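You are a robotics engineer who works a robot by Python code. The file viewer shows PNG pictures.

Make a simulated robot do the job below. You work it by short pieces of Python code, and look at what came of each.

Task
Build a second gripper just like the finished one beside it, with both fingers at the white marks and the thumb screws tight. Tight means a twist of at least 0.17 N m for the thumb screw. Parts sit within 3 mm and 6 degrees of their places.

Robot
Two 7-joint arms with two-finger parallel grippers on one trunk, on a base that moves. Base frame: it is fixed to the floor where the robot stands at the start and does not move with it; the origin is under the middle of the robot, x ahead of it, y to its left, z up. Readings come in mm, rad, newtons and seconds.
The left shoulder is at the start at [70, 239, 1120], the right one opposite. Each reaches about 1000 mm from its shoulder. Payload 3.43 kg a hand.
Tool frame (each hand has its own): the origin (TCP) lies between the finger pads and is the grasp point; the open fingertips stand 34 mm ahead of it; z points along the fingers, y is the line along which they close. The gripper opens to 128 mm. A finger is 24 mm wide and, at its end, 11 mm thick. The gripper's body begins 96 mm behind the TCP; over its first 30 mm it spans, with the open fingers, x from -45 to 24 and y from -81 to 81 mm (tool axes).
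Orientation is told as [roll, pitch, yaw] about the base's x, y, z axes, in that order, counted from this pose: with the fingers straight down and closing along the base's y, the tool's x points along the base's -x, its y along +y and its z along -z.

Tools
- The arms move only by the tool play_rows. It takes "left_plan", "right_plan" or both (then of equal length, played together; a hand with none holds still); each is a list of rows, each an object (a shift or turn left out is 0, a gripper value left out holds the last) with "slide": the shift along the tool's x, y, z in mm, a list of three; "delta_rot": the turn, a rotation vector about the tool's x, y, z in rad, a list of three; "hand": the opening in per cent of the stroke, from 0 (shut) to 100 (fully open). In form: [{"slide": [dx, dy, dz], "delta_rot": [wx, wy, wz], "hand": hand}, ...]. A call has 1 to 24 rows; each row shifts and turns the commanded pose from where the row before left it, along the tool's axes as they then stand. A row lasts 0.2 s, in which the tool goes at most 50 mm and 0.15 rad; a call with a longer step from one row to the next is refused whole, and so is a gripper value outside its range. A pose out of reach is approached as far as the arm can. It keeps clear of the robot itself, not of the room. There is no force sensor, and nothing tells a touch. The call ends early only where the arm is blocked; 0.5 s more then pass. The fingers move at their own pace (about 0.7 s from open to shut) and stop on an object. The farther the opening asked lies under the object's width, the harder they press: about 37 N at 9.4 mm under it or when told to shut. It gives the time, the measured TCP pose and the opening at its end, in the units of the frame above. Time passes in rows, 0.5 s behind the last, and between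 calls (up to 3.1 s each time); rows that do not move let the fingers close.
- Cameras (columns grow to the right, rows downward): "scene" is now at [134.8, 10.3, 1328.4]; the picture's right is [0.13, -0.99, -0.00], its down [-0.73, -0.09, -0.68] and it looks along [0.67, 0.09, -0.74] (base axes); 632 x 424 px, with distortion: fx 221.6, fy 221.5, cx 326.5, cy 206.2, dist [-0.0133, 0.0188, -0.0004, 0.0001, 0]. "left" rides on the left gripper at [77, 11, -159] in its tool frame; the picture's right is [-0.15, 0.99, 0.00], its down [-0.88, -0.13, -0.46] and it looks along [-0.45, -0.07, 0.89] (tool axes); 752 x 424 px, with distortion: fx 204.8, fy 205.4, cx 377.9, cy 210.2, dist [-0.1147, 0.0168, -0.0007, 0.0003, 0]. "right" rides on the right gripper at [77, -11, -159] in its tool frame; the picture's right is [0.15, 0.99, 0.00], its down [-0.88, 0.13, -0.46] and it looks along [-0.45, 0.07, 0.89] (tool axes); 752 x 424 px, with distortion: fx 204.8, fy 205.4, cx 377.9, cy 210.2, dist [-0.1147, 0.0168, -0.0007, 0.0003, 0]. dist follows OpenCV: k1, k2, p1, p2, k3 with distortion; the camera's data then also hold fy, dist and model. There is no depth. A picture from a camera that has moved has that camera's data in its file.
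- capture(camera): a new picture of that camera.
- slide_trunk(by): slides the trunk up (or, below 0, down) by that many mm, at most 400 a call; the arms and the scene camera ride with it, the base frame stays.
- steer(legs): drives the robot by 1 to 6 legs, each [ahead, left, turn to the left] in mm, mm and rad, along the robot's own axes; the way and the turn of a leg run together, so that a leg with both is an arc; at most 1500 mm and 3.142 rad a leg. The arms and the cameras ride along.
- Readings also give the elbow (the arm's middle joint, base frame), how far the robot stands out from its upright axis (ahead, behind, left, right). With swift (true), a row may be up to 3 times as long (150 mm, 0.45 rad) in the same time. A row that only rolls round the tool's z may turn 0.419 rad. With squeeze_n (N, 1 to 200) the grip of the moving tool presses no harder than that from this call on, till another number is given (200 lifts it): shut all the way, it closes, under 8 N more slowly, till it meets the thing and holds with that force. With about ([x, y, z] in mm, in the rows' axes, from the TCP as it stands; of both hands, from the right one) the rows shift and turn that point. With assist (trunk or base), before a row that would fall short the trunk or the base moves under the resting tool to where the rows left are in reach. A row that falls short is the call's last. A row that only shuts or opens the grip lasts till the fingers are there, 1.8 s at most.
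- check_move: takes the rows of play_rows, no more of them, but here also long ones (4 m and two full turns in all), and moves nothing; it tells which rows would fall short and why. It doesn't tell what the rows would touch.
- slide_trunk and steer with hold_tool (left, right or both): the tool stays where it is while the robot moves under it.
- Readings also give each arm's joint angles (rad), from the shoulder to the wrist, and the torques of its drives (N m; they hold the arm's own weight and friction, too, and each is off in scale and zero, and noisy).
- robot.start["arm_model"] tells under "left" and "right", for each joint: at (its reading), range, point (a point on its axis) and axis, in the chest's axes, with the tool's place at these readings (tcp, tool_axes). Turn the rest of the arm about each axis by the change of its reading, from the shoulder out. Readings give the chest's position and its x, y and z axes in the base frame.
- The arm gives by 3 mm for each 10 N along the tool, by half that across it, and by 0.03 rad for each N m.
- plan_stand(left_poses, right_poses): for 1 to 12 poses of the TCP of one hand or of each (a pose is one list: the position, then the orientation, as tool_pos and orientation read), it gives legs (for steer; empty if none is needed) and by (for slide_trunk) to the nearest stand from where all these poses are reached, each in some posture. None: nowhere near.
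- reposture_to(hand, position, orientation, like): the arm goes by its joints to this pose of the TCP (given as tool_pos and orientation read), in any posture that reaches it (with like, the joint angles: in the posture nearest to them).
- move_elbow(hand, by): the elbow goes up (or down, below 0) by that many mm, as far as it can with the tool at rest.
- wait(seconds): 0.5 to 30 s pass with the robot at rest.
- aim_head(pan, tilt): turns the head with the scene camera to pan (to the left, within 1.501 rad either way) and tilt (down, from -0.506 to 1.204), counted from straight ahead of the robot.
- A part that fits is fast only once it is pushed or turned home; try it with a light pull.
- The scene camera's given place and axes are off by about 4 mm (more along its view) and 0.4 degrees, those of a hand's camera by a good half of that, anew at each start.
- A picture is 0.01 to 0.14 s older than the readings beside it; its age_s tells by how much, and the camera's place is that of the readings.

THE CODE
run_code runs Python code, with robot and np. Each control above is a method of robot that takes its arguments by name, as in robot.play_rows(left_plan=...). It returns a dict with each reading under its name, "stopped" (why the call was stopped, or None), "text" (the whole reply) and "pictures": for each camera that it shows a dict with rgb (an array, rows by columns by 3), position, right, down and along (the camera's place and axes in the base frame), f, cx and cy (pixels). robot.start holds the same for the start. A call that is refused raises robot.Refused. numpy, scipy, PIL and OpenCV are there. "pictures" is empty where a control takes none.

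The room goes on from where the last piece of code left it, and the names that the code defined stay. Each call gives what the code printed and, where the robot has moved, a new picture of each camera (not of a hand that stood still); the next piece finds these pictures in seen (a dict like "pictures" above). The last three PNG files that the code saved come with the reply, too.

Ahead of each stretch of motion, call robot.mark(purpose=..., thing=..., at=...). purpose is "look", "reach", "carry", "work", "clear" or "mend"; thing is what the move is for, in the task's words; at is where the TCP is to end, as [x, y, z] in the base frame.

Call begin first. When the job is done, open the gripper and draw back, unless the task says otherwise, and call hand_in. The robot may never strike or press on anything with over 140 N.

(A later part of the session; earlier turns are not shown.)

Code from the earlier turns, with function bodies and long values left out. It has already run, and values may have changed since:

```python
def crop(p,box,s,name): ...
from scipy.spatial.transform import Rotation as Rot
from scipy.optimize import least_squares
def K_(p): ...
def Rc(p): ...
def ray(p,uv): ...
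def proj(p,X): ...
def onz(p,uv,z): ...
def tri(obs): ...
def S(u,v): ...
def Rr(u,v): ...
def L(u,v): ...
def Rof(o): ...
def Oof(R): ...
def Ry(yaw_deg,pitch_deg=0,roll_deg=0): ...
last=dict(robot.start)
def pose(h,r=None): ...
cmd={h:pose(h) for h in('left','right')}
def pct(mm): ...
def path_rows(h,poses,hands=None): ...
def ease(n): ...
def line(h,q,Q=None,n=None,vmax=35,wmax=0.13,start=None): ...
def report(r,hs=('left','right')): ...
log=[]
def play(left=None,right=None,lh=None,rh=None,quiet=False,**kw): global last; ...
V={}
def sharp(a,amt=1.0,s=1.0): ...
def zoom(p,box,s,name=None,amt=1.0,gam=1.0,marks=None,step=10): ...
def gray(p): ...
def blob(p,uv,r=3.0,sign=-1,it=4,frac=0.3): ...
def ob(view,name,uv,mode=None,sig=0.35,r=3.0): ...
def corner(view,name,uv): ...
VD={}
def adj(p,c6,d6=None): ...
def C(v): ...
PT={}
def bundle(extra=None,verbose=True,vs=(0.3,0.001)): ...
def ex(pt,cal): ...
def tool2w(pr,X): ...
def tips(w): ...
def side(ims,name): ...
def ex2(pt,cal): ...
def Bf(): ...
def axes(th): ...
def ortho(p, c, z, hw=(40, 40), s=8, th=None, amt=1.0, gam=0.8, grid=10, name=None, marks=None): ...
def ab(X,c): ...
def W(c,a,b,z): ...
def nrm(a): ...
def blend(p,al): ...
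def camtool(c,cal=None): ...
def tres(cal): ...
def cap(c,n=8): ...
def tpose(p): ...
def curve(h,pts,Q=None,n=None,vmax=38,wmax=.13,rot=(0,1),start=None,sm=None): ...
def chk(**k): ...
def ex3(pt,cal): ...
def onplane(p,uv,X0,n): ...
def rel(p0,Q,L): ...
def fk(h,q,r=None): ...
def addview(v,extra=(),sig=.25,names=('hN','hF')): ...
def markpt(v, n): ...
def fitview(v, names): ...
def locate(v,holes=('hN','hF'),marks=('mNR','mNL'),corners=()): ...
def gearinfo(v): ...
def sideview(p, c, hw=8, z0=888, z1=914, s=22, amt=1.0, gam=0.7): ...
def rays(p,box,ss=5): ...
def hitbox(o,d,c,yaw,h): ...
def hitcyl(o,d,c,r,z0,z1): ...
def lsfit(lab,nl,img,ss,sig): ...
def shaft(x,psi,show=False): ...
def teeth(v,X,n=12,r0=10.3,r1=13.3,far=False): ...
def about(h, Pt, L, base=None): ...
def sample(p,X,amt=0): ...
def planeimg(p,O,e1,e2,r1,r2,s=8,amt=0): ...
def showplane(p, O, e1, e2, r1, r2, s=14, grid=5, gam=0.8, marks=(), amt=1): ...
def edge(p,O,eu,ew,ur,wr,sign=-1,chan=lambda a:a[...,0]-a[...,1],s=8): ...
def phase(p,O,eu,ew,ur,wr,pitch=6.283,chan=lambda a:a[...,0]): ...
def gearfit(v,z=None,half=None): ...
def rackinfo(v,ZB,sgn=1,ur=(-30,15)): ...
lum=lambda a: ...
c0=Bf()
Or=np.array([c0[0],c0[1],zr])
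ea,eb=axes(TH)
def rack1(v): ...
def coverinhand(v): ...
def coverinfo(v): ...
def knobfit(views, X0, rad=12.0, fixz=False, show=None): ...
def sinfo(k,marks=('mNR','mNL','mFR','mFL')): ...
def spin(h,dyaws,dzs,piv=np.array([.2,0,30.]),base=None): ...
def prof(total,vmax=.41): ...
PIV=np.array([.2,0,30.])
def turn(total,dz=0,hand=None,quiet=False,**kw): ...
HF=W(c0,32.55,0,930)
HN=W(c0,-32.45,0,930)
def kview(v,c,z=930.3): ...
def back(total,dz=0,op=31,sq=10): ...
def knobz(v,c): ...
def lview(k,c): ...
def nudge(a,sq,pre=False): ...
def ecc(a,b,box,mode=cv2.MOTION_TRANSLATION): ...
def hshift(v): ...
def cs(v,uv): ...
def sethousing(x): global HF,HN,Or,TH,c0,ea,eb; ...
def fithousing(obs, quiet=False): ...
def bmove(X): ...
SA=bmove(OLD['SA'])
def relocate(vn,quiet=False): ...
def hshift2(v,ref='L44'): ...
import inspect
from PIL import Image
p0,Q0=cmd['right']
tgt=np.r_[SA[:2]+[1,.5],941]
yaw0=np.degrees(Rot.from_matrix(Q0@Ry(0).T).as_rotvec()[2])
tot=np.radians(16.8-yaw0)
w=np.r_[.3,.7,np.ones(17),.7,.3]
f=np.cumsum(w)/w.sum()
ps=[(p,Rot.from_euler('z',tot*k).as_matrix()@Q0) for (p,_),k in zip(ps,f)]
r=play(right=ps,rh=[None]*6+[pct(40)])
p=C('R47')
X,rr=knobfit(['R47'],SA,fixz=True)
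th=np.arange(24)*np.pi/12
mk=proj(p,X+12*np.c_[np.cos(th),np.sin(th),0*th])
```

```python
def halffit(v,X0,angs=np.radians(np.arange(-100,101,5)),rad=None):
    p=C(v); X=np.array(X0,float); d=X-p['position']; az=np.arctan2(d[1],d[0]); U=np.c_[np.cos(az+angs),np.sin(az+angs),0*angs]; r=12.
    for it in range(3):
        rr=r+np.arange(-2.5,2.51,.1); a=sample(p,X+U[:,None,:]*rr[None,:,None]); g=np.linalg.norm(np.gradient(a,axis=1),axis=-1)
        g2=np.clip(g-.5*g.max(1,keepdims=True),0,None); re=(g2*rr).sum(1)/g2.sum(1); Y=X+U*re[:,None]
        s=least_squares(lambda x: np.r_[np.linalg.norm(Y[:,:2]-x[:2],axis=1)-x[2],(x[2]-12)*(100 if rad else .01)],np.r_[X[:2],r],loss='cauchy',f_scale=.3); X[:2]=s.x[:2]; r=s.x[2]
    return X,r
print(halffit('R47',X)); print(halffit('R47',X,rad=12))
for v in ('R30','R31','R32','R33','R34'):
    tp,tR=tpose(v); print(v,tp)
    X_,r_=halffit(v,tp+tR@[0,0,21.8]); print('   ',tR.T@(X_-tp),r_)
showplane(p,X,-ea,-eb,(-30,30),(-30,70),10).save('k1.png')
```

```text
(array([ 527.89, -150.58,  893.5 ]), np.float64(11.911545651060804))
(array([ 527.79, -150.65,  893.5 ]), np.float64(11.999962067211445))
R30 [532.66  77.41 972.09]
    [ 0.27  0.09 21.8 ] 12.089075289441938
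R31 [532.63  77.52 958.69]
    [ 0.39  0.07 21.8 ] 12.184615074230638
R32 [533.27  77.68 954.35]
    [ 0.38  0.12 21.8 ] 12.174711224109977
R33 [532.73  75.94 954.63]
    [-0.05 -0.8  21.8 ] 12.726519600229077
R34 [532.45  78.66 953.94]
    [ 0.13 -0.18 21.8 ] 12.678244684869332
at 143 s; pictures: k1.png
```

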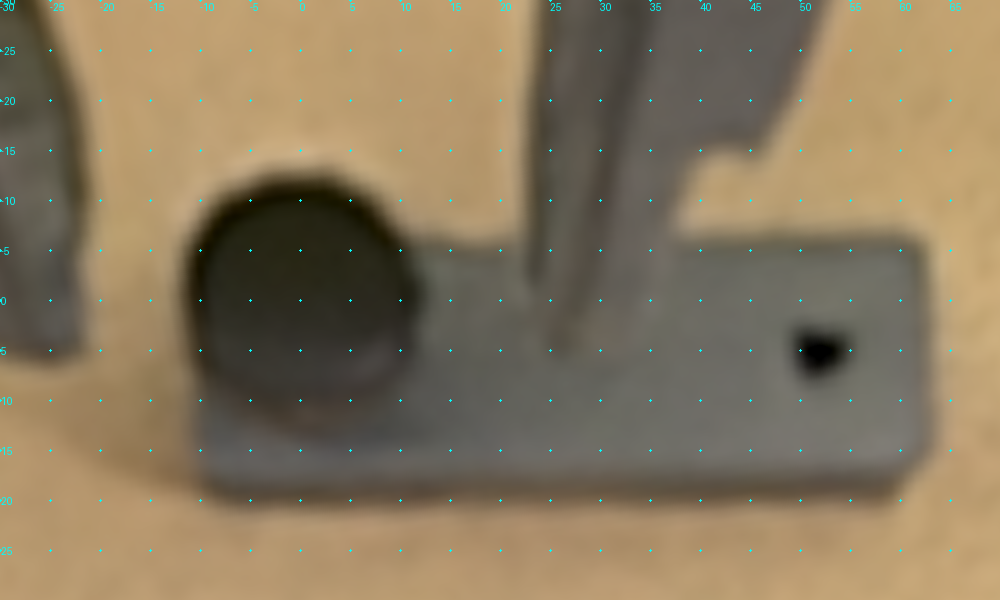

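```python
SA=np.array([527.85,-150.6,893.5])
g=np.array([528.3,-149.4,916.0])
ps=line('right',g,Ry(16.8),n=4); ps+=[ps[-1]]*2
r=play(right=ps,rh=[None,None,pct(34),None,None,0],squeeze_n=20)
V['R48']=cap('right'); tp,tR=tpose('R48'); print(tp)
X_,r_=halffit('R48',tp+tR@[0,0,21.8]); print(X_,tR.T@(X_-tp),r_)
side([zoom(C('R48'),(345,160,410,225),9,gam=.7),zoom(C('R30'),(345,160,410,225),9,gam=.7)],'k1.png')
```

```text
t 145.4 stopped None
right [ 528.1 -149.8  915.7] rpy [ 0.06 -0.11 17.02] w 23.6 | err [-0.2 -0.4 -0.3] [ 0.09 -0.09  0.22]
   q [ 1.66  0.66 -1.59  2.04 -1.5   1.57 -2.06] tq [23.76 -1.96  9.97 -0.34  0.03  0.08  0.25]
[ 528.62 -150.69  915.59]
[ 528.25 -150.82  893.79] [ 0.44 -0.01 21.8 ] 12.387409323630125
at 145 s; pictures: scene, right, k1.png
```

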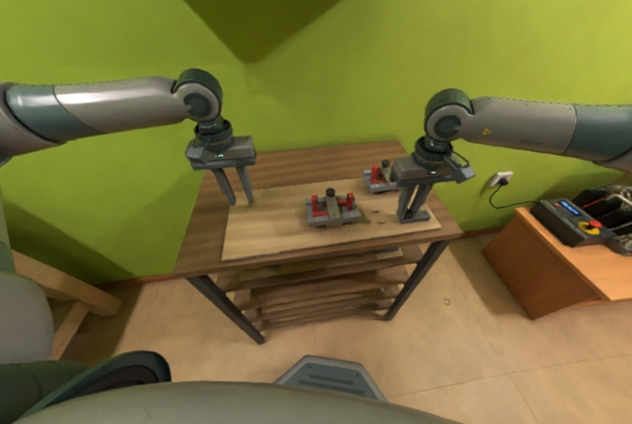

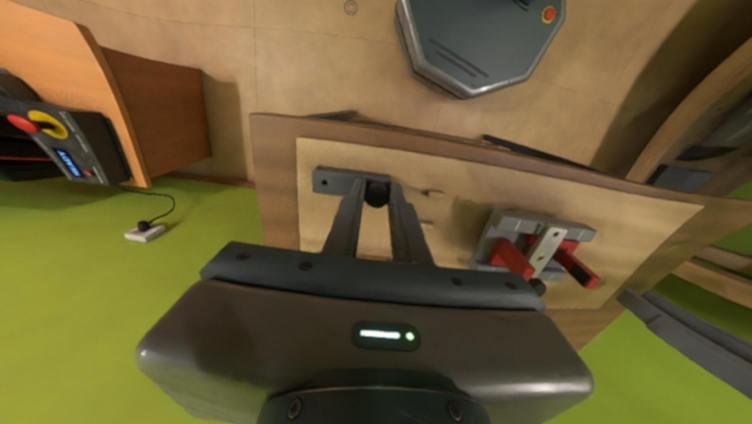

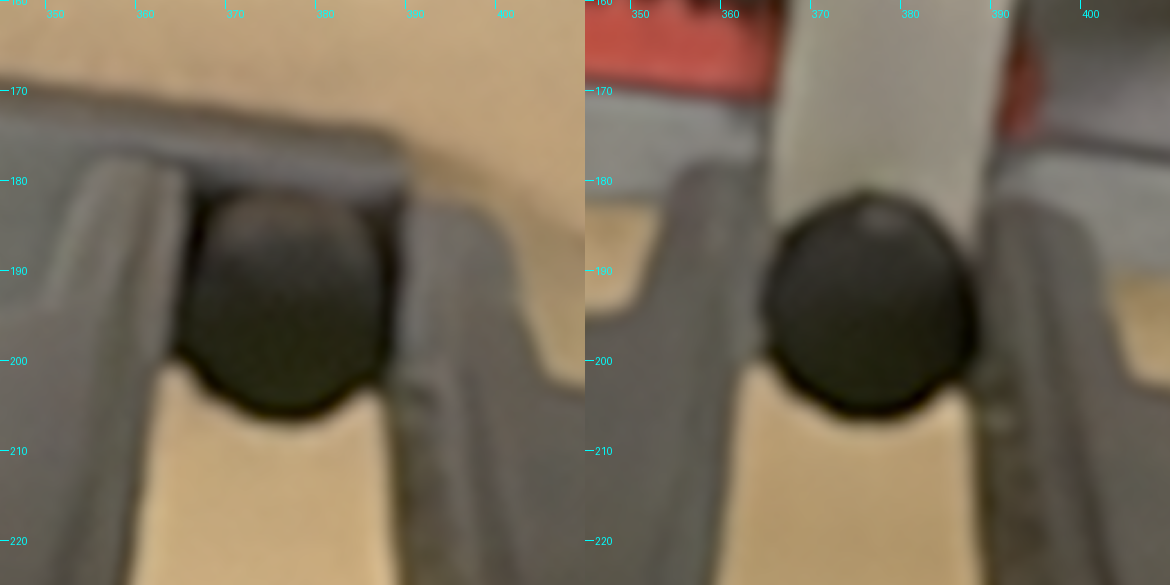

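```python
V['L48']=cap('left')
side([showplane(C('L48'),Or,-ea,-eb,(-45,45),(-68,68),6),showplane(C('R47'),Or,-ea,-eb,(-45,45),(-68,68),6)],'k1.png')
print(PT['kN'],ab(PT['kN'],c0), HN, HF)
```

```text
[478.65  32.68 911.  ] [-32.3  -0.  911. ] [478.5   32.64 930.  ] [540.72  51.47 930.  ]
at 145 s; pictures: k1.png
```

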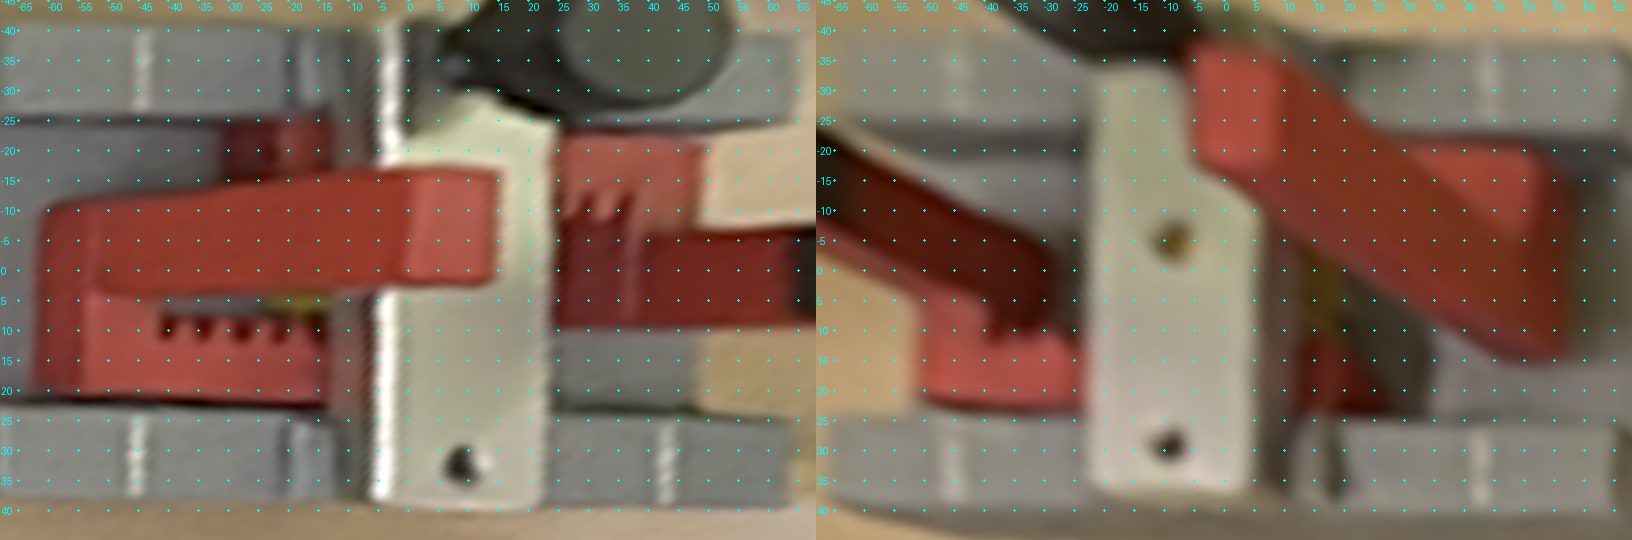

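```python
relocate({'R47':('mNR','mNL','mFR','mFL','kN'),'L48':('mNR','mNL','mFL','kN')})
print(PT['kN'],VD['R47'],VD['L48'])
# errors of the arm (vision pose minus command) seen near the housing so far
print(tpose('R47')[0])
for r_ in log[-60:]:
    pass
hov=np.r_[PT['kN'][:2]+[1.0,1.0],973.]
p0,Q0=cmd['right']
ps=curve('right',[p0+[0,0,45],p0+[0,0,100]+10*eb,hov+[0,0,48]-25*eb,hov+[0,0,30],hov],Ry(16.8),n=15)
for p,Q in ps: print(ab(p,c0))
```

```text
housing [509.43  42.59 902.82] 15.946592140774063 res [-0.1  0.1 -0.  -0.   0.2  0.  -0.4  0.   0.2 -0.1 -0.1 -0.  -0.3 -0.3  0.1  0.2  0.2  0. ]
[478.37  33.71 911.  ] [-0.12  0.17  0.17  0.    0.   -0.  ] [ 0.04 -0.13 -0.3  -0.    0.   -0.  ]
[ 529.39 -151.44  939.42]
[ -34.6  -189.76  921.28]
[ -34.6  -189.61  932.2 ]
[ -34.6  -189.03  948.37]
[ -34.6  -187.47  969.15]
[ -34.59 -183.22  993.41]
[ -34.17 -161.8  1009.68]
[ -33.54 -133.21 1016.13]
[ -32.86 -103.35 1018.46]
[ -32.21  -74.   1019.04]
[ -31.62  -46.43 1018.48]
[ -31.17  -21.91 1015.73]
[ -31.06   -5.31 1004.49]
[-31.06  -0.44 989.14]
[-31.06   0.58 978.28]
[-31.06   0.69 973.  ]
at 145 s; pictures: none, as the robot has not moved
```

```python
robot.mark(purpose='carry',thing='second thumb screw',at=[478.4,33.7,953.])
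r=play(right=ps)
V['R49']=cap('right'); V['L49']=cap('left')
tp,tR=tpose('R49'); print(tp,cmd['right'][0])
X_,r_=halffit('R49',tp+tR@[0,0,21.8]); print(X_,tR.T@(X_-tp),r_)
side([showplane(C('R49'),Or,-ea,-eb,(-45,45),(-68,68),6),showplane(C('L49'),Or,-ea,-eb,(-45,45),(-68,68),6)],'k1.png')
side([zoom(C('R49'),(345,160,410,225),9,gam=.7),sideview(C('L49'),PT['kN'],hw=20,z0=900,z1=958,s=10)],'k2.png')
```

```text
t 149.6 stopped None
right [477.7  33.6 970.6] rpy [-0.06 -0.11 17.02] w 23.6 | err [-1.67 -1.11 -2.4 ] [-0.02 -0.13  0.22]
   q [ 1.77  0.23 -1.55  1.93 -1.37  1.56 -1.74] tq [23.87  0.3  10.01 -1.95  0.12  0.12  0.15]
[478.76  33.53 970.38] [479.37  34.71 973.  ]
[478.72  33.4  948.58] [ 0.12 -0.09 21.8 ] 12.16569364131167
at 150 s; pictures: scene, right, k1.png, k2.png
```

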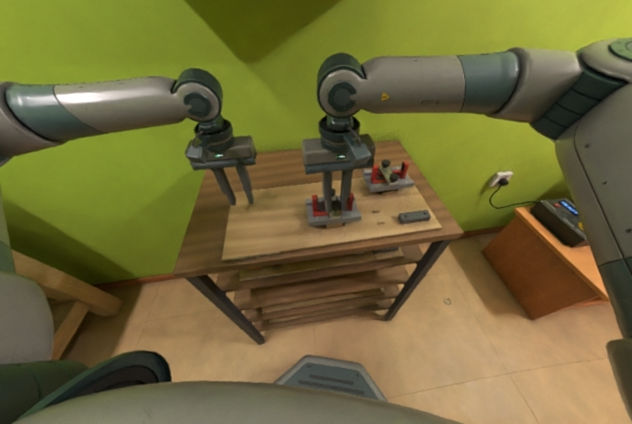

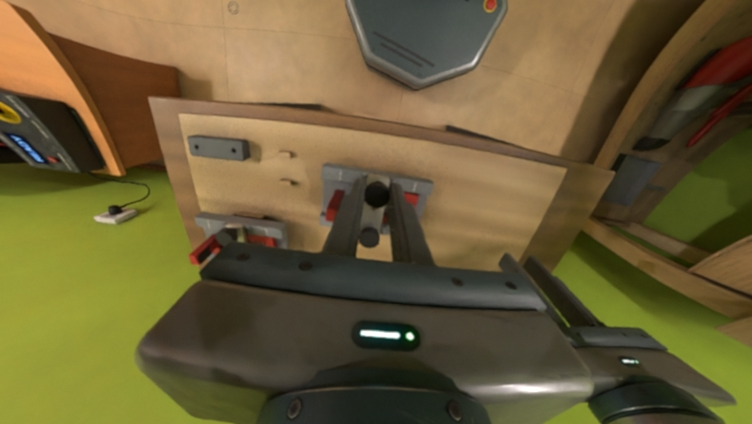

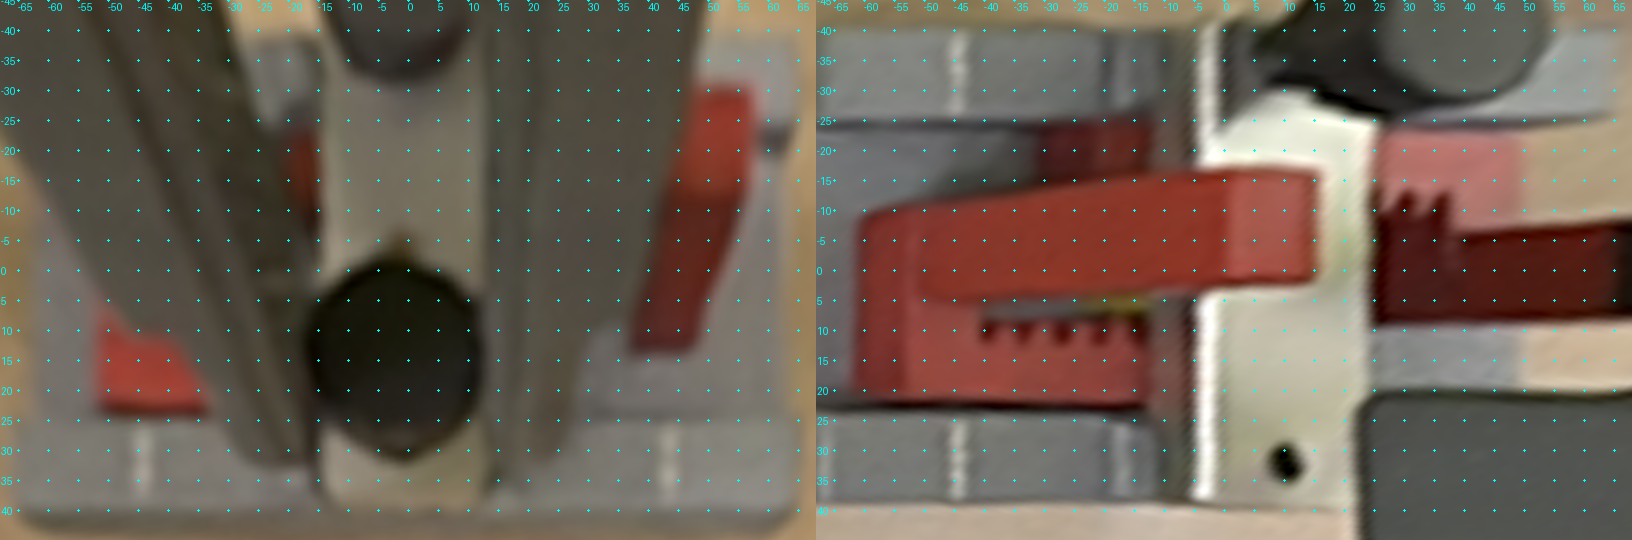

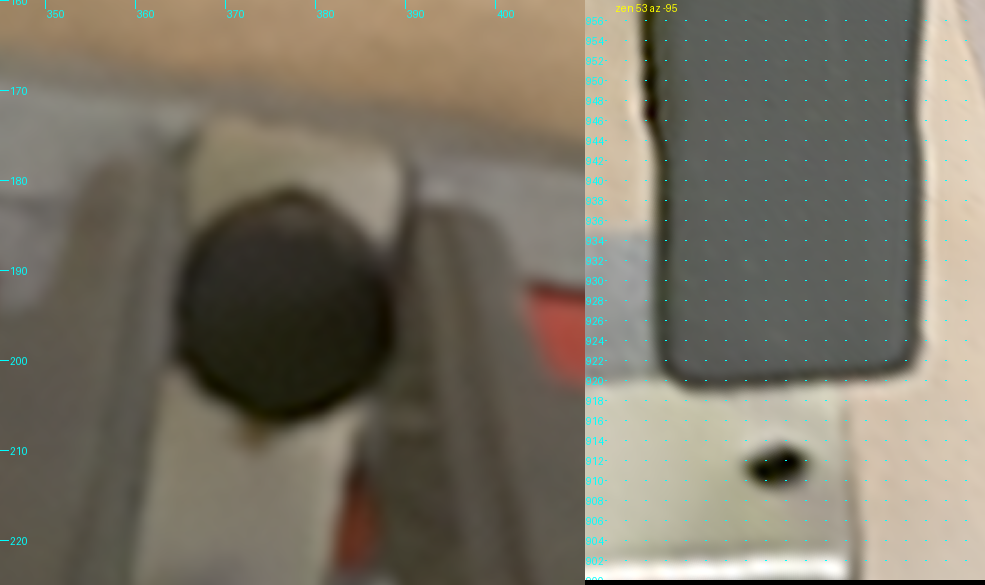

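```python
locate('R49',holes=(),marks=('mNR','mNL'))
tp,tR=tpose('R49'); print(tp,VD['R49'])
X_,r_=halffit('R49',tp+tR@[0,0,21.8]); kn=tR.T@(X_-tp); print(kn)
tip=tp+tR@[kn[0],kn[1],52.5]; print('tip',tip,ab(tip,c0),'hole',ab(PT['kN'],c0), np.degrees(Rot.from_matrix(tR@Ry(16.8).T).as_rotvec()))
# far knob as a check
Xf,rf=knobfit(['R49'],HF+[0,0,.5],fixz=True); print('far knob',ab(Xf,c0),rf)
for v in ('R30','R31','R32'):
    t_,R_=tpose(v); print(v,t_,np.degrees(Rot.from_matrix(R_@Ry(16.8).T).as_rotvec()))
for r_ in log:
    if 96<r_['clock']<112: print(round(r_['clock'],1),r_['right_tool_pos'],r_['right_grip_width'],np.array(r_['right_joint torques']))
```

```text
R49 fit [-0.31 -0.11 -0.14 -0.21  0.39  0.5 ] {'mNR': [-0.1, 0.1], 'mNL': [0.1, -0.2]}
[478.74  33.1  970.44] [-0.31 -0.11 -0.14 -0.    0.    0.  ]
[ 0.14 -0.1  21.8 ]
tip [478.77  32.91 917.94] [-32.14  -0.88 917.94] hole [-32.3   0.  911. ] [-0.06 -0.14  0.23]
far knob [ 31.44  -0.02 930.5 ] 12.10929410754264
R30 [532.66  77.41 972.09] [-0.03  0.03 -0.07]
R31 [532.63  77.52 958.69] [ 0.02  0.09 -0.17]
R32 [533.27  77.68 954.35] [ 0.01  0.1  -0.17]
96.3 [532.5, 78.9, 950.1] 24.3 [25.38  0.67 10.33 -1.61  0.01  0.27  0.29]
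99.5 [533.2, 77.2, 949.2] 24.3 [22.89  1.55  8.   -2.5   0.24 -0.01  0.24]
103.6 [533.5, 76.8, 949.4] 24.3 [25.57  0.01 10.13 -1.03 -0.15  0.3   0.15]
106.8 [533.9, 76.4, 949.1] 24.3 [23.43  0.38  7.94 -2.32  0.76  0.21  0.3 ]
107.9 [533.8, 76.4, 949.1] 23.7 [23.23  0.9   7.55 -2.22  0.8   0.17  0.2 ]
108.7 [533.6, 76.4, 949.0] 23.7 [23.1   0.34  8.42 -2.63  0.79 -0.25  0.26]
at 150 s; pictures: none, as the robot has not moved
```

```python
p0,Q0=cmd['right']; Qn=Ry(16.6)
ps=rel(p0,Qn,[(-.1,.7,970.5),(-.1,.7,967),(-.1,.7,963.5),(-.1,.7,960.5),(-.1,.7,958.5)])
r=play(right=ps)
V['R50']=cap('right'); V['L50']=cap('left')
locate('R50',holes=(),marks=('mNR','mNL'))
tp,tR=tpose('R50'); X_,r_=halffit('R50',tp+tR@[0,0,21.8]); kn=tR.T@(X_-tp); print(tp,kn)
tip=tp+tR@[kn[0],kn[1],52.5]; print('tip',ab(tip,c0))
side([zoom(C('R50'),(345,160,410,225),9,gam=.7),sideview(C('L50'),PT['kN'],hw=20,z0=900,z1=958,s=10)],'k2.png')
```

```text
t 151.1 stopped None
right [478.1  34.8 955.4] rpy [-0.11 -0.23 16.9 ] w 23.6 | err [-0.99 -0.56 -3.1 ] [-0.04 -0.25  0.3 ]
   q [ 1.75  0.23 -1.57  1.94 -1.4   1.55 -1.72] tq [23.24 -0.06  9.56 -0.74  0.45  0.07  0.29]
R50 fit [-0.02 -0.27  0.32 -0.35 -0.01  0.46] {'mNR': [0.1, 0.2], 'mNL': [-0.2, -0.2]}
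[477.91  34.17 954.77] [ 0.24 -0.03 21.8 ]
tip [-32.66   0.45 902.27]
at 151 s; pictures: scene, right, k2.png
```

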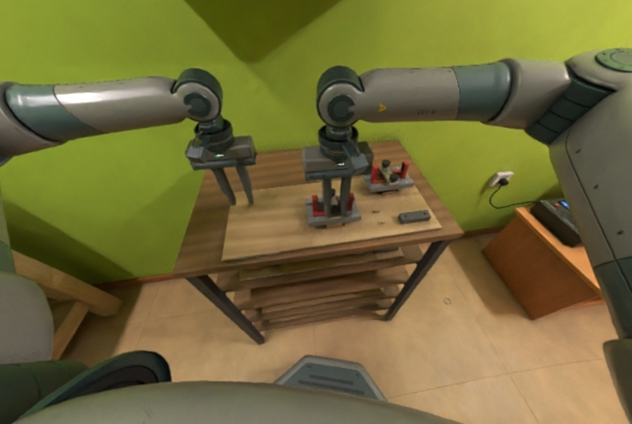

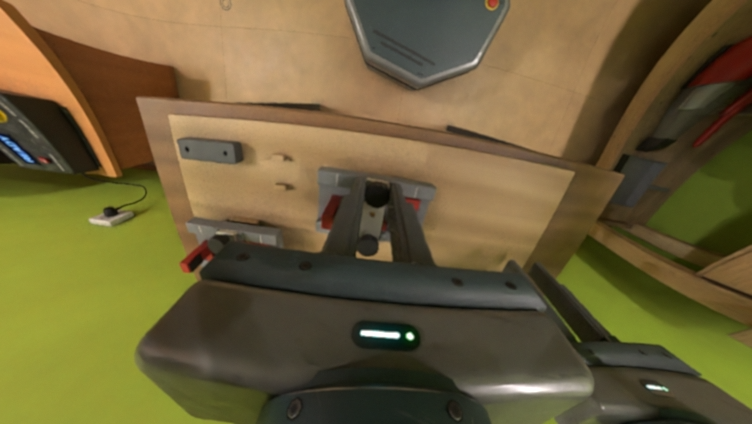

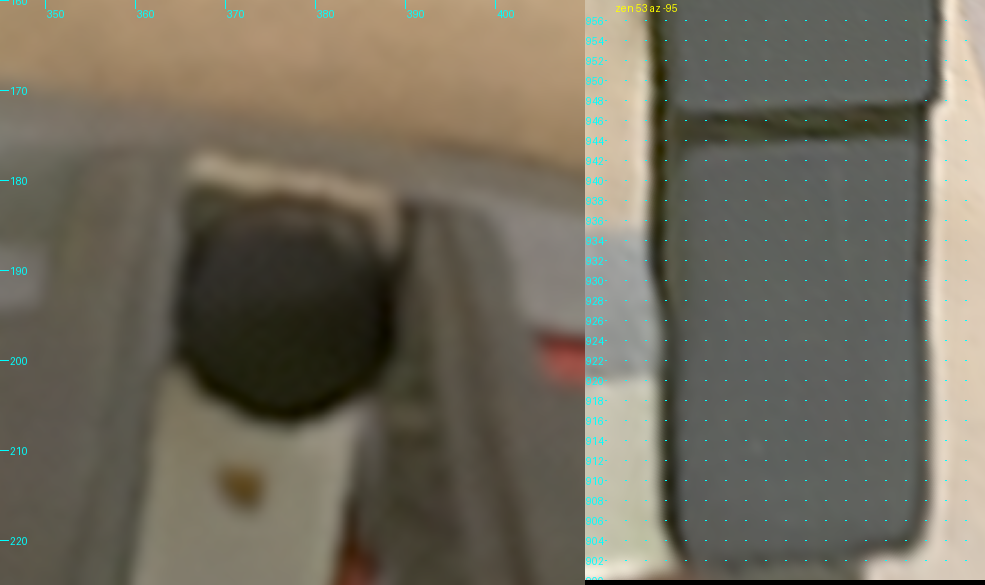

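```python
for r_ in log:
    if 66<r_['clock']<139:
        q=r_['right_joint angles']
        print(round(r_['clock'],1),r_['right_tool_pos'],r_['right_grip_width'],'j7 %.2f'%q[6],np.array(r_['right_joint torques']), 'elb',r_['right_elbow'][2], 'chest',r_['chest position'][2])
print(last['text'])
```

```text
66.1 [534.0, -177.3, 915.6] 23.9 j7 -2.12 [23.11 -2.83 10.07 -0.64  0.06  0.14  0.2 ] elb 1160.4 chest 1116.6
69.8 [532.1, 77.3, 972.7] 23.9 j7 -1.88 [25.1  -0.14 10.14 -1.29  0.08  0.14  0.26] elb 1207.8 chest 1120.7
71.2 [533.7, 77.9, 958.5] 23.9 j7 -1.87 [24.89  0.18  9.7  -1.43  0.02  0.03  0.12] elb 1199.3 chest 1120.7
72.0 [533.8, 77.3, 955.1] 23.9 j7 -1.87 [23.73 -1.33 10.53 -1.32  0.57 -0.1   0.17] elb 1200.4 chest 1120.7
73.8 [533.3, 76.8, 954.8] 23.9 j7 0.10 [22.92  0.33  8.96 -1.7   0.16 -0.46  0.21] elb 1240.1 chest 1121.8
75.9 [531.4, 78.8, 953.6] 23.9 j7 2.70 [23.07  2.68  6.09 -3.88 -0.11  0.46  0.23] elb 1335.3 chest 1120.1
80.7 [533.6, 78.6, 952.6] 24.2 j7 -2.32 [25.92  0.08 10.53 -2.06  0.    0.27  0.17] elb 1188.0 chest 1118.9
83.9 [532.9, 77.8, 951.8] 24.2 j7 2.44 [23.89  3.71  7.98 -3.86  0.1   0.61  0.26] elb 1317.4 chest 1119.0
88.5 [533.3, 77.4, 951.3] 24.2 j7 -2.51 [25.62 -0.14 10.2  -2.16  0.11  0.29  0.17] elb 1186.8 chest 1118.5
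91.7 [532.1, 78.7, 950.2] 24.2 j7 2.08 [23.58  1.91  8.44 -3.02  0.64  0.15  0.3 ] elb 1296.4 chest 1118.4
96.3 [532.5, 78.9, 950.1] 24.3 j7 -2.51 [25.38  0.67 10.33 -1.61  0.01  0.27  0.29] elb 1180.6 chest 1120.1
99.5 [533.2, 77.2, 949.2] 24.3 j7 2.08 [22.89  1.55  8.   -2.5   0.24 -0.01  0.24] elb 1290.7 chest 1118.8
103.6 [533.5, 76.8, 949.4] 24.3 j7 -2.52 [25.57  0.01 10.13 -1.03 -0.15  0.3   0.15] elb 1180.7 chest 1118.8
106.8 [533.9, 76.4, 949.1] 24.3 j7 2.09 [23.43  0.38  7.94 -2.32  0.76  0.21  0.3 ] elb 1292.6 chest 1118.8
107.9 [533.8, 76.4, 949.1] 23.7 j7 2.28 [23.23  0.9   7.55 -2.22  0.8   0.17  0.2 ] elb 1299.4 chest 1118.9
108.7 [533.6, 76.4, 949.0] 23.7 j7 2.47 [23.1   0.34  8.42 -2.63  0.79 -0.25  0.26] elb 1306.0 chest 1118.8
113.3 [533.5, 76.7, 949.2] 24.2 j7 -2.52 [25.79  0.33  9.7  -0.78 -0.26  0.12  0.25] elb 1186.1 chest 1118.6
117.0 [533.0, 76.9, 949.1] 24.0 j7 2.09 [24.51  3.09  8.6  -3.02 -0.19  0.48  0.13] elb 1284.5 chest 1119.2
117.9 [533.4, 76.3, 949.2] 23.8 j7 2.16 [24.43  1.29  8.99 -3.84  0.24  0.27  0.27] elb 1286.9 chest 1119.2
118.6 [533.1, 76.5, 949.2] 23.8 j7 2.25 [24.75  2.29  9.18 -3.35  0.69  0.63  0.39] elb 1298.2 chest 1120.0
119.4 [533.3, 76.3, 949.2] 23.8 j7 2.34 [24.12  3.81  7.34 -3.62  0.13  0.88  0.4 ] elb 1297.3 chest 1120.1
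120.0 [533.3, 76.4, 949.1] 23.4 j7 2.44 [23.6   2.28  6.96 -3.73  0.2   0.48  0.42] elb 1304.4 chest 1120.1
120.7 [533.3, 76.6, 949.0] 23.7 j7 2.53 [23.27  1.93  6.92 -3.93 -0.05  0.08  0.34] elb 1306.7 chest 1118.9
121.6 [533.3, 76.6, 949.0] 23.2 j7 2.60 [23.6   2.42  7.7  -4.34  0.15  0.5   0.35] elb 1310.1 chest 1118.8
122.3 [533.3, 76.6, 949.1] 23.2 j7 2.68 [24.93  2.13  7.82 -4.91  0.33  0.29  0.39] elb 1313.6 chest 1118.8
123.1 [533.4, 76.6, 949.0] 23.2 j7 2.75 [24.08  3.39  8.01 -4.62 -0.19  0.04  0.43] elb 1315.7 chest 1118.8
126.4 [531.7, 77.1, 948.9] 0.3 j7 -0.71 [25.63  2.07  8.68 -3.17 -1.19  0.86  0.15] elb 1204.4 chest 1122.1
127.3 [532.3, 74.7, 948.5] 0.3 j7 -0.52 [26.03  0.72  9.85 -3.45 -0.48  0.48  0.19] elb 1212.1 chest 1121.9
128.3 [532.5, 76.0, 948.1] 0.3 j7 -0.32 [25.44  0.34 10.15 -1.49  0.26  0.26  0.27] elb 1216.1 chest 1121.0
129.3 [533.0, 76.4, 948.1] 0.3 j7 -0.12 [24.4   0.78  9.72 -2.23  0.08  0.25  0.28] elb 1222.3 chest 1121.1
130.1 [532.2, 76.5, 948.0] 0.3 j7 0.07 [25.76  0.89  9.18 -1.4   0.21  0.46  0.32] elb 1225.5 chest 1121.1
131.8 [538.0, 51.8, 970.8] 34.1 j7 0.04 [24.54  0.6  10.02 -2.71  0.13  0.14  0.23] elb 1239.7 chest 1121.1
133.2 [539.6, 51.4, 949.3] 23.3 j7 0.05 [24.04  0.12  9.91 -2.26  0.01  0.49  0.2 ] elb 1222.6 chest 1121.1
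134.1 [539.5, 51.2, 949.2] 23.3 j7 0.24 [24.24 -0.62  9.34 -2.6   0.16 -0.29  0.43] elb 1228.0 chest 1121.1
135.0 [539.5, 51.2, 949.2] 23.3 j7 0.43 [24.23 -0.13  8.72 -2.49  0.18  0.07  0.43] elb 1236.6 chest 1117.7
135.9 [539.5, 51.3, 949.1] 23.3 j7 0.62 [24.14  0.85  8.45 -2.75 -0.04  0.23  0.5 ] elb 1238.2 chest 1117.7
136.9 [539.4, 51.3, 949.1] 23.3 j7 0.83 [23.96  1.14  8.78 -3.02  0.08  0.25  0.55] elb 1243.6 chest 1117.7
137.6 [540.6, 52.2, 949.4] 36.0 j7 0.83 [24.85 -0.38 10.28 -2.27  0.23  0.21  0.26] elb 1245.6 chest 1117.7
clock: 151.1
left_tool_pos: [502.4, 282.2, 936.2]
left_orientation: [0.001, -0.002, 0.289]
left_grip_width: 34.0
left_joint angles: [1.707, 0.977, -1.58, 2.143, 1.684, -1.618, 1.456]
left_joint torques: [23.22, -1.52, 8.35, 0.34, 0.13, -0.02, 0.2]
left_elbow: [332.4, 573.6, 1159.5]
right_tool_pos: [478.1, 34.8, 955.4]
right_orientation: [-0.002, -0.004, 0.295]
right_grip_width: 23.6
right_joint angles: [1.749, 0.229, -1.566, 1.944, -1.4, 1.55, -1.723]
right_joint torques: [23.24, -0.06, 9.56, -0.74, 0.45, 0.07, 0.29]
right_elbow: [486.7, -305.0, 1194.4]
right joints allow a turn about the tool's z of: [5.585, -1.222]
trunk travel left (down, up): [-600.0, 340.0]
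robot x, y, heading: [0.9, 1.8, -0.0]
stands out: [566.0, 299.0, 647.0, 363.0]
chest position: [5.2, 0.6, 1119.9]
chest axes: [[1.0, 0.0, -0.0043], [0.0, 1.0, -0.0014], [0.0043, 0.0014, 1.0]]
head pan, tilt: [0.127, 0.826]
at 151 s; pictures: none, as the robot has not moved
```

```python
robot.mark(purpose='work',thing='second thumb screw',at=[478.4,33.7,950.])
p0,Q0=cmd['right']
p1=p0+.3*ea-.4*eb+[0,0,-3.0]
ys=prof(4.0)
ps=[(p0+(p1-p0)*.6,Q0),(p1,Q0)]+spin('right',-ys,-.6*ys/4.0,PIV,base=(p1,Q0))
r=play(right=ps)
V['R51']=cap('right'); V['L51']=cap('left')
tp,tR=tpose('R51'); print(tp,ab(tp,c0),cmd['right'][0])
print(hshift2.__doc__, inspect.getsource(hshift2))
side([zoom(C('R51'),(335,150,420,235),7,gam=.7),sideview(C('L51'),PT['kN'],hw=20,z0=900,z1=958,s=10),sideview(C('L51'),HF,hw=20,z0=900,z1=958,s=10)],'k2.png')
```

```text
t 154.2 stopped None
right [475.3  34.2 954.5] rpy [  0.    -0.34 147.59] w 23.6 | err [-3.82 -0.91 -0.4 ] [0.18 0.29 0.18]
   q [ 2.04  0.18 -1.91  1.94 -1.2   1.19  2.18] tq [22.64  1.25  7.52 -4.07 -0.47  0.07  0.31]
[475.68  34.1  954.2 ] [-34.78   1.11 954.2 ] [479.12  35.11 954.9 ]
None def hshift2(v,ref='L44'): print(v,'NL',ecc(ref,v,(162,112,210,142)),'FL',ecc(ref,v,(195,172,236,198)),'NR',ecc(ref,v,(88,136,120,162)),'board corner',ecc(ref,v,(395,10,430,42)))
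at 154 s; pictures: scene, right, k2.png
```

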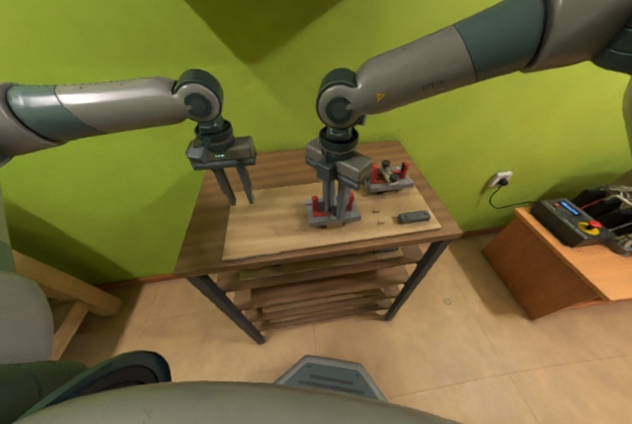

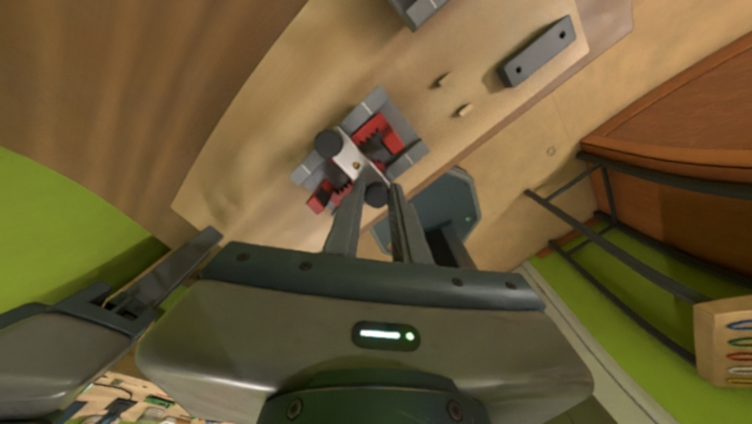

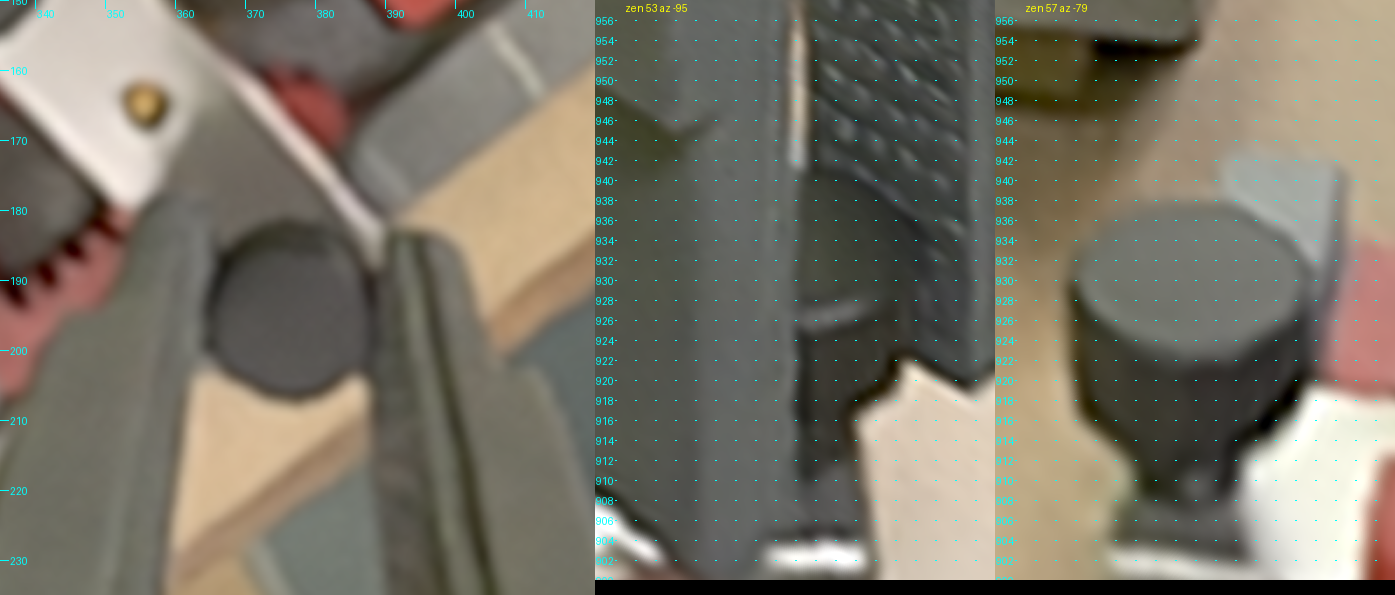

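```python
hshift2('L51','L49'); hshift2('L49','L44')
VD.pop('R51',None)
side([showplane(C('R51'),Or,-ea,-eb,(-45,55),(-68,68),6),showplane(C('L51'),Or,-ea,-eb,(-45,55),(-68,68),6)],'k1.png')
locate('R51',holes=(),marks=('mNR','mFR','mFL'))
tp,tR=tpose('R51'); print(ab(tp,c0))
X_,r_=knobfit(['R51'],tp+tR@[0,0,21.8],fixz=True); print(tR.T@(X_-tp),ab(X_,c0),r_)
X_,r_=halffit('R51',tp+tR@[0,0,21.8],angs=np.radians(np.arange(-55,56,5)),rad=12); print(tR.T@(X_-tp),ab(X_,c0),r_)
Xf,rf=knobfit(['R51'],HF,fixz=True); print('far knob',ab(Xf,c0),rf)
```

```text
L51 NL [-0.69 -0.82] FL [ 0.28 -0.95] NR [2.26 0.96] board corner [-0.14  0.34]
L49 NL [1.07 0.46] FL [-0.04  0.24] NR [nan nan] board corner [-0.04  0.02]
R51 fit [ 0.13 -2.07 -0.96 -1.85  1.07 -4.93] {'mNR': [-0.1, 0.6], 'mFR': [1.0, -0.1], 'mFL': [-0.6, -2.1]}
[-32.78  -0.52 953.95]
[ 1.32  0.06 21.79] [-32.    -1.47 932.15] 13.104655930969615
[-0.27 -0.28 21.8 ] [-32.79  -0.04 932.15] 11.999989551808179
far knob [ 32.62  -0.47 930.  ] 12.403247272213134
at 154 s; pictures: k1.png
```

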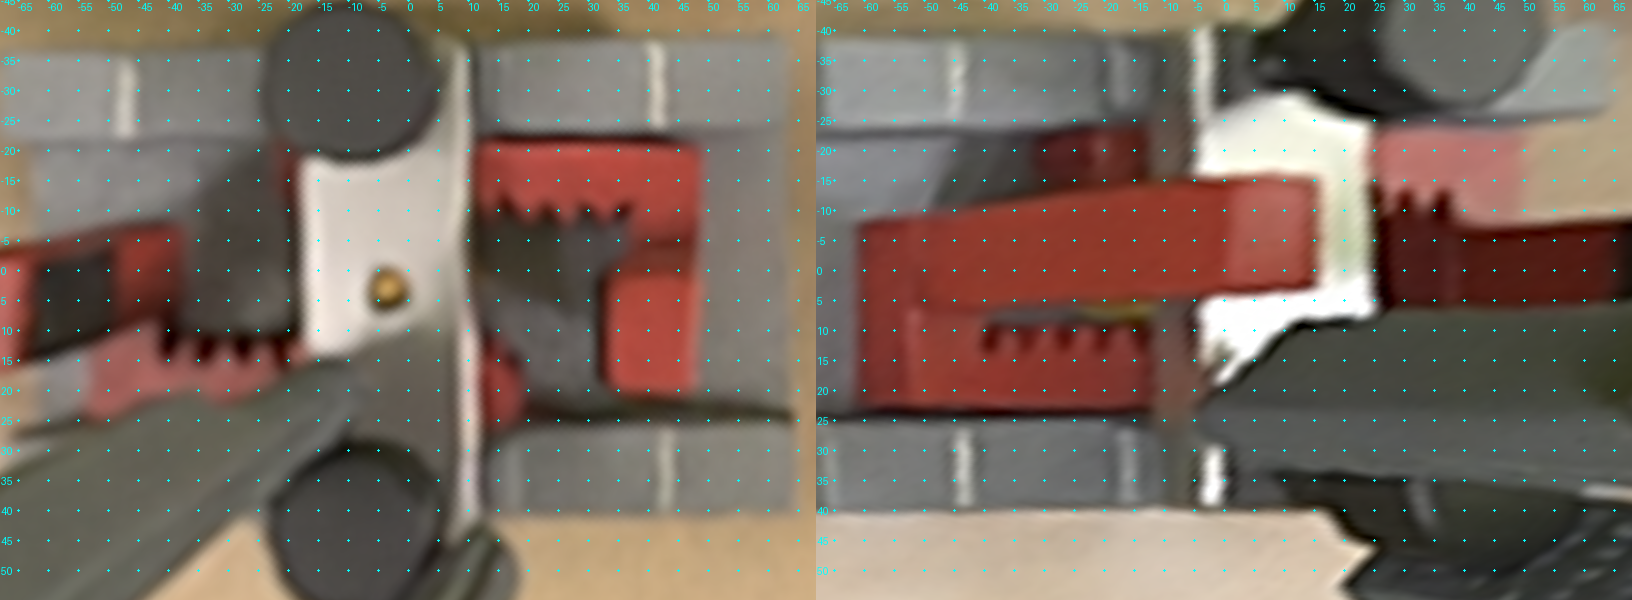

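```python
relocate({'R51':('mNR','mFR','mFL'),'L51':('mNL','mFL')})
print(PT['kN'],HN)
AX=np.array([479.0,34.6])   # commanded axis at the start of a stroke
def back2(total,z,op=33,sq=10,ax=None):
    ax=AX if ax is None else ax
    p,Q=cmd['right']; ys=prof(total); ps=spin('right',ys,0*ys,PIV)
    d=np.r_[ax,z]-np.r_[(ps[-1][0]+ps[-1][1]@PIV)[:2],ps[-1][0][2]]
    ps=[(p,Q)]+[(x+d*y/total,R) for (x,R),y in zip(ps,ys)]; ps+=[ps[-1]]*2
    r=play(right=ps,rh=[pct(op)]+[None]*(len(ps)-2)+[0],quiet=True,squeeze_n=sq)
    print('back %.2f: j7 %.2f tq7 %.2f w %.1f tcp %s cmd %s'%(total,r['right_joint angles'][6],r['right_joint torques'][6],r['right_grip_width'],ab(r['right_tool_pos'],c0),cmd['right'][0])); return r
def turn2(total,dz,dxy=(1.3,0),**kw):
    ys=prof(total); ps=spin('right',-ys,dz*ys/total,PIV)
    ps=[(x+np.r_[dxy,0]*(y/total)**2,R) for (x,R),y in zip(ps,ys)]
    r=play(right=ps,quiet=True,**kw); q=r['right_joint angles']; tq=r['right_joint torques']
    print('turn %.2f: j7 %.2f tq7 %.2f | tq %s | tcp %s cmd %s w %.1f'%(total,q[6],tq[6],np.array(tq[:6]),ab(r['right_tool_pos'],c0),cmd['right'][0],r['right_grip_width'])); return r
print(cmd['right'][0]+cmd['right'][1]@PIV)
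```

```text
housing [507.86  43.59 902.82] 17.47480344678428 res [ 0.1 -0.  -0.1  0.2 -0.1 -0.5 -0.2 -0.2  0.3 -0.1]
[477.05  33.89 911.  ] [476.91  33.85 930.  ]
[479.29  35.   924.9 ]
at 154 s; pictures: none, as the robot has not moved
```

```python
AX=np.array([478.6,34.5])
r=back2(4.7,954.0)
V['L52']=cap('left'); V['R52']=cap('right'); hshift2('L52','L49')
if 22.5<r['right_grip_width']<25.5:
    r=turn2(4.7,-1.0,dxy=(2,0))
    V['L53']=cap('left'); V['R53']=cap('right'); hshift2('L53','L49')
side([sideview(C(v),PT['kN'],hw=20,z0=900,z1=958,s=10) for v in ('L51','L52','L53')],'k2.png')
side([zoom(C(v),(335,150,420,235),6,gam=.7) for v in ('R52','R53')],'k1.png')
```

```text
back 4.70: j7 -2.42 tq7 0.19 w 24.1 tcp [-32.18  -0.45 953.3 ] cmd [478.71  34.67 954.  ]
L52 NL [-0.57 -1.07] FL [ 0.39 -1.17] NR [16.38 -2.57] board corner [-0.28  0.19]
turn 4.70: j7 2.19 tq7 0.30 | tq [22.38  1.96  6.98 -3.83 -0.5   0.42] | tcp [-31.1  -1.  951.7] cmd [480.43  34.61 953.  ] w 24.1
L53 NL [-1.49 -1.34] FL [ 0.17 -1.46] NR [8.48 1.72] board corner [-0.18  0.39]
at 162 s; pictures: scene, k2.png, k1.png
```

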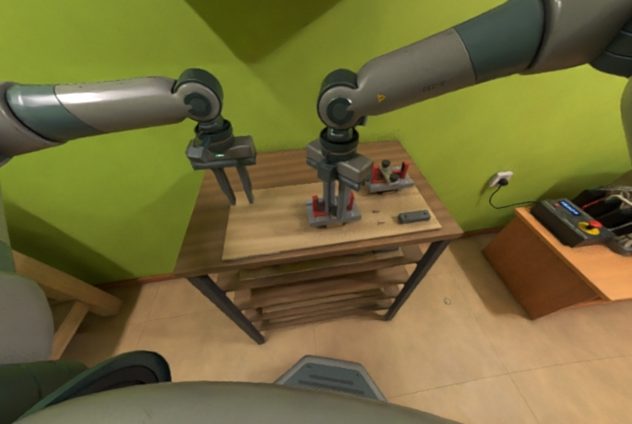

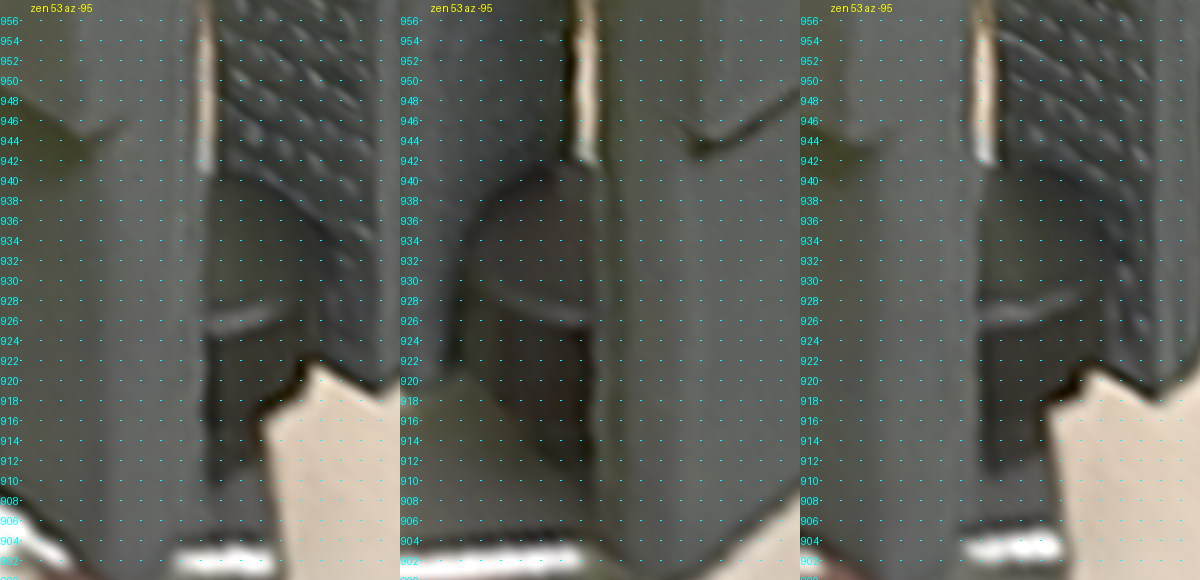

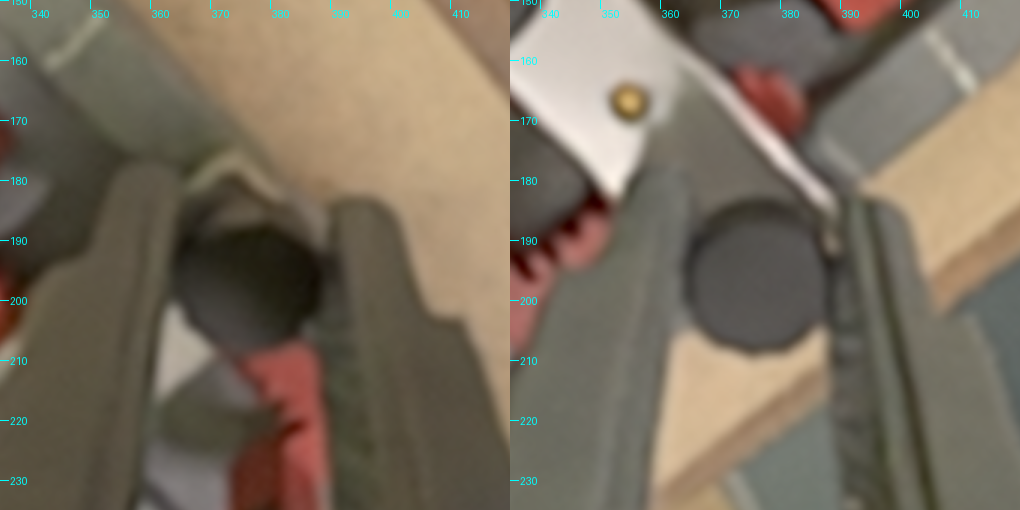

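```python
relocate({'R53':('mNR','mFR','mFL'),'L53':('mNL','mFL')})
print(PT['kN'])
tp,tR=tpose('R53'); print(tp,ab(tp,c0))
X_,r_=knobfit(['R53'],tp+tR@[0,0,20],fixz=True); print(tR.T@(X_-tp),X_,ab(X_,c0),r_)
X_,r_=knobfit(['R53'],tp+tR@[0,0,20]); print(tR.T@(X_-tp),X_,ab(X_,c0),r_)
Xf,rf=knobfit(['R53'],HF,fixz=True); print('far knob',ab(Xf,c0),rf)
side([showplane(C('R53'),Or,-ea,-eb,(-45,55),(-68,68),6),showplane(C('L53'),Or,-ea,-eb,(-45,55),(-68,68),6)],'k1.png')
```

```text
housing [508.4   43.12 902.82] 17.623737974902138 res [-0.4 -0.2  0.1  0.1  0.3 -0.2  0.1 -0.  -0.  -0.1]
[477.62  33.34 911.  ]
[478.13  32.27 950.49] [-32.14  -1.17 950.49]
[-0.47 -0.54 20.  ] [478.03  33.05 930.49] [-32.    -0.4  930.49] 12.556247336194424
[ 7.16 -1.26  3.64] [484.83  29.46 946.83] [-26.6   -5.89 946.83] 11.910168230765661
far knob [ 32.65  -1.57 930.  ] 12.388523524899622
at 162 s; pictures: k1.png
```

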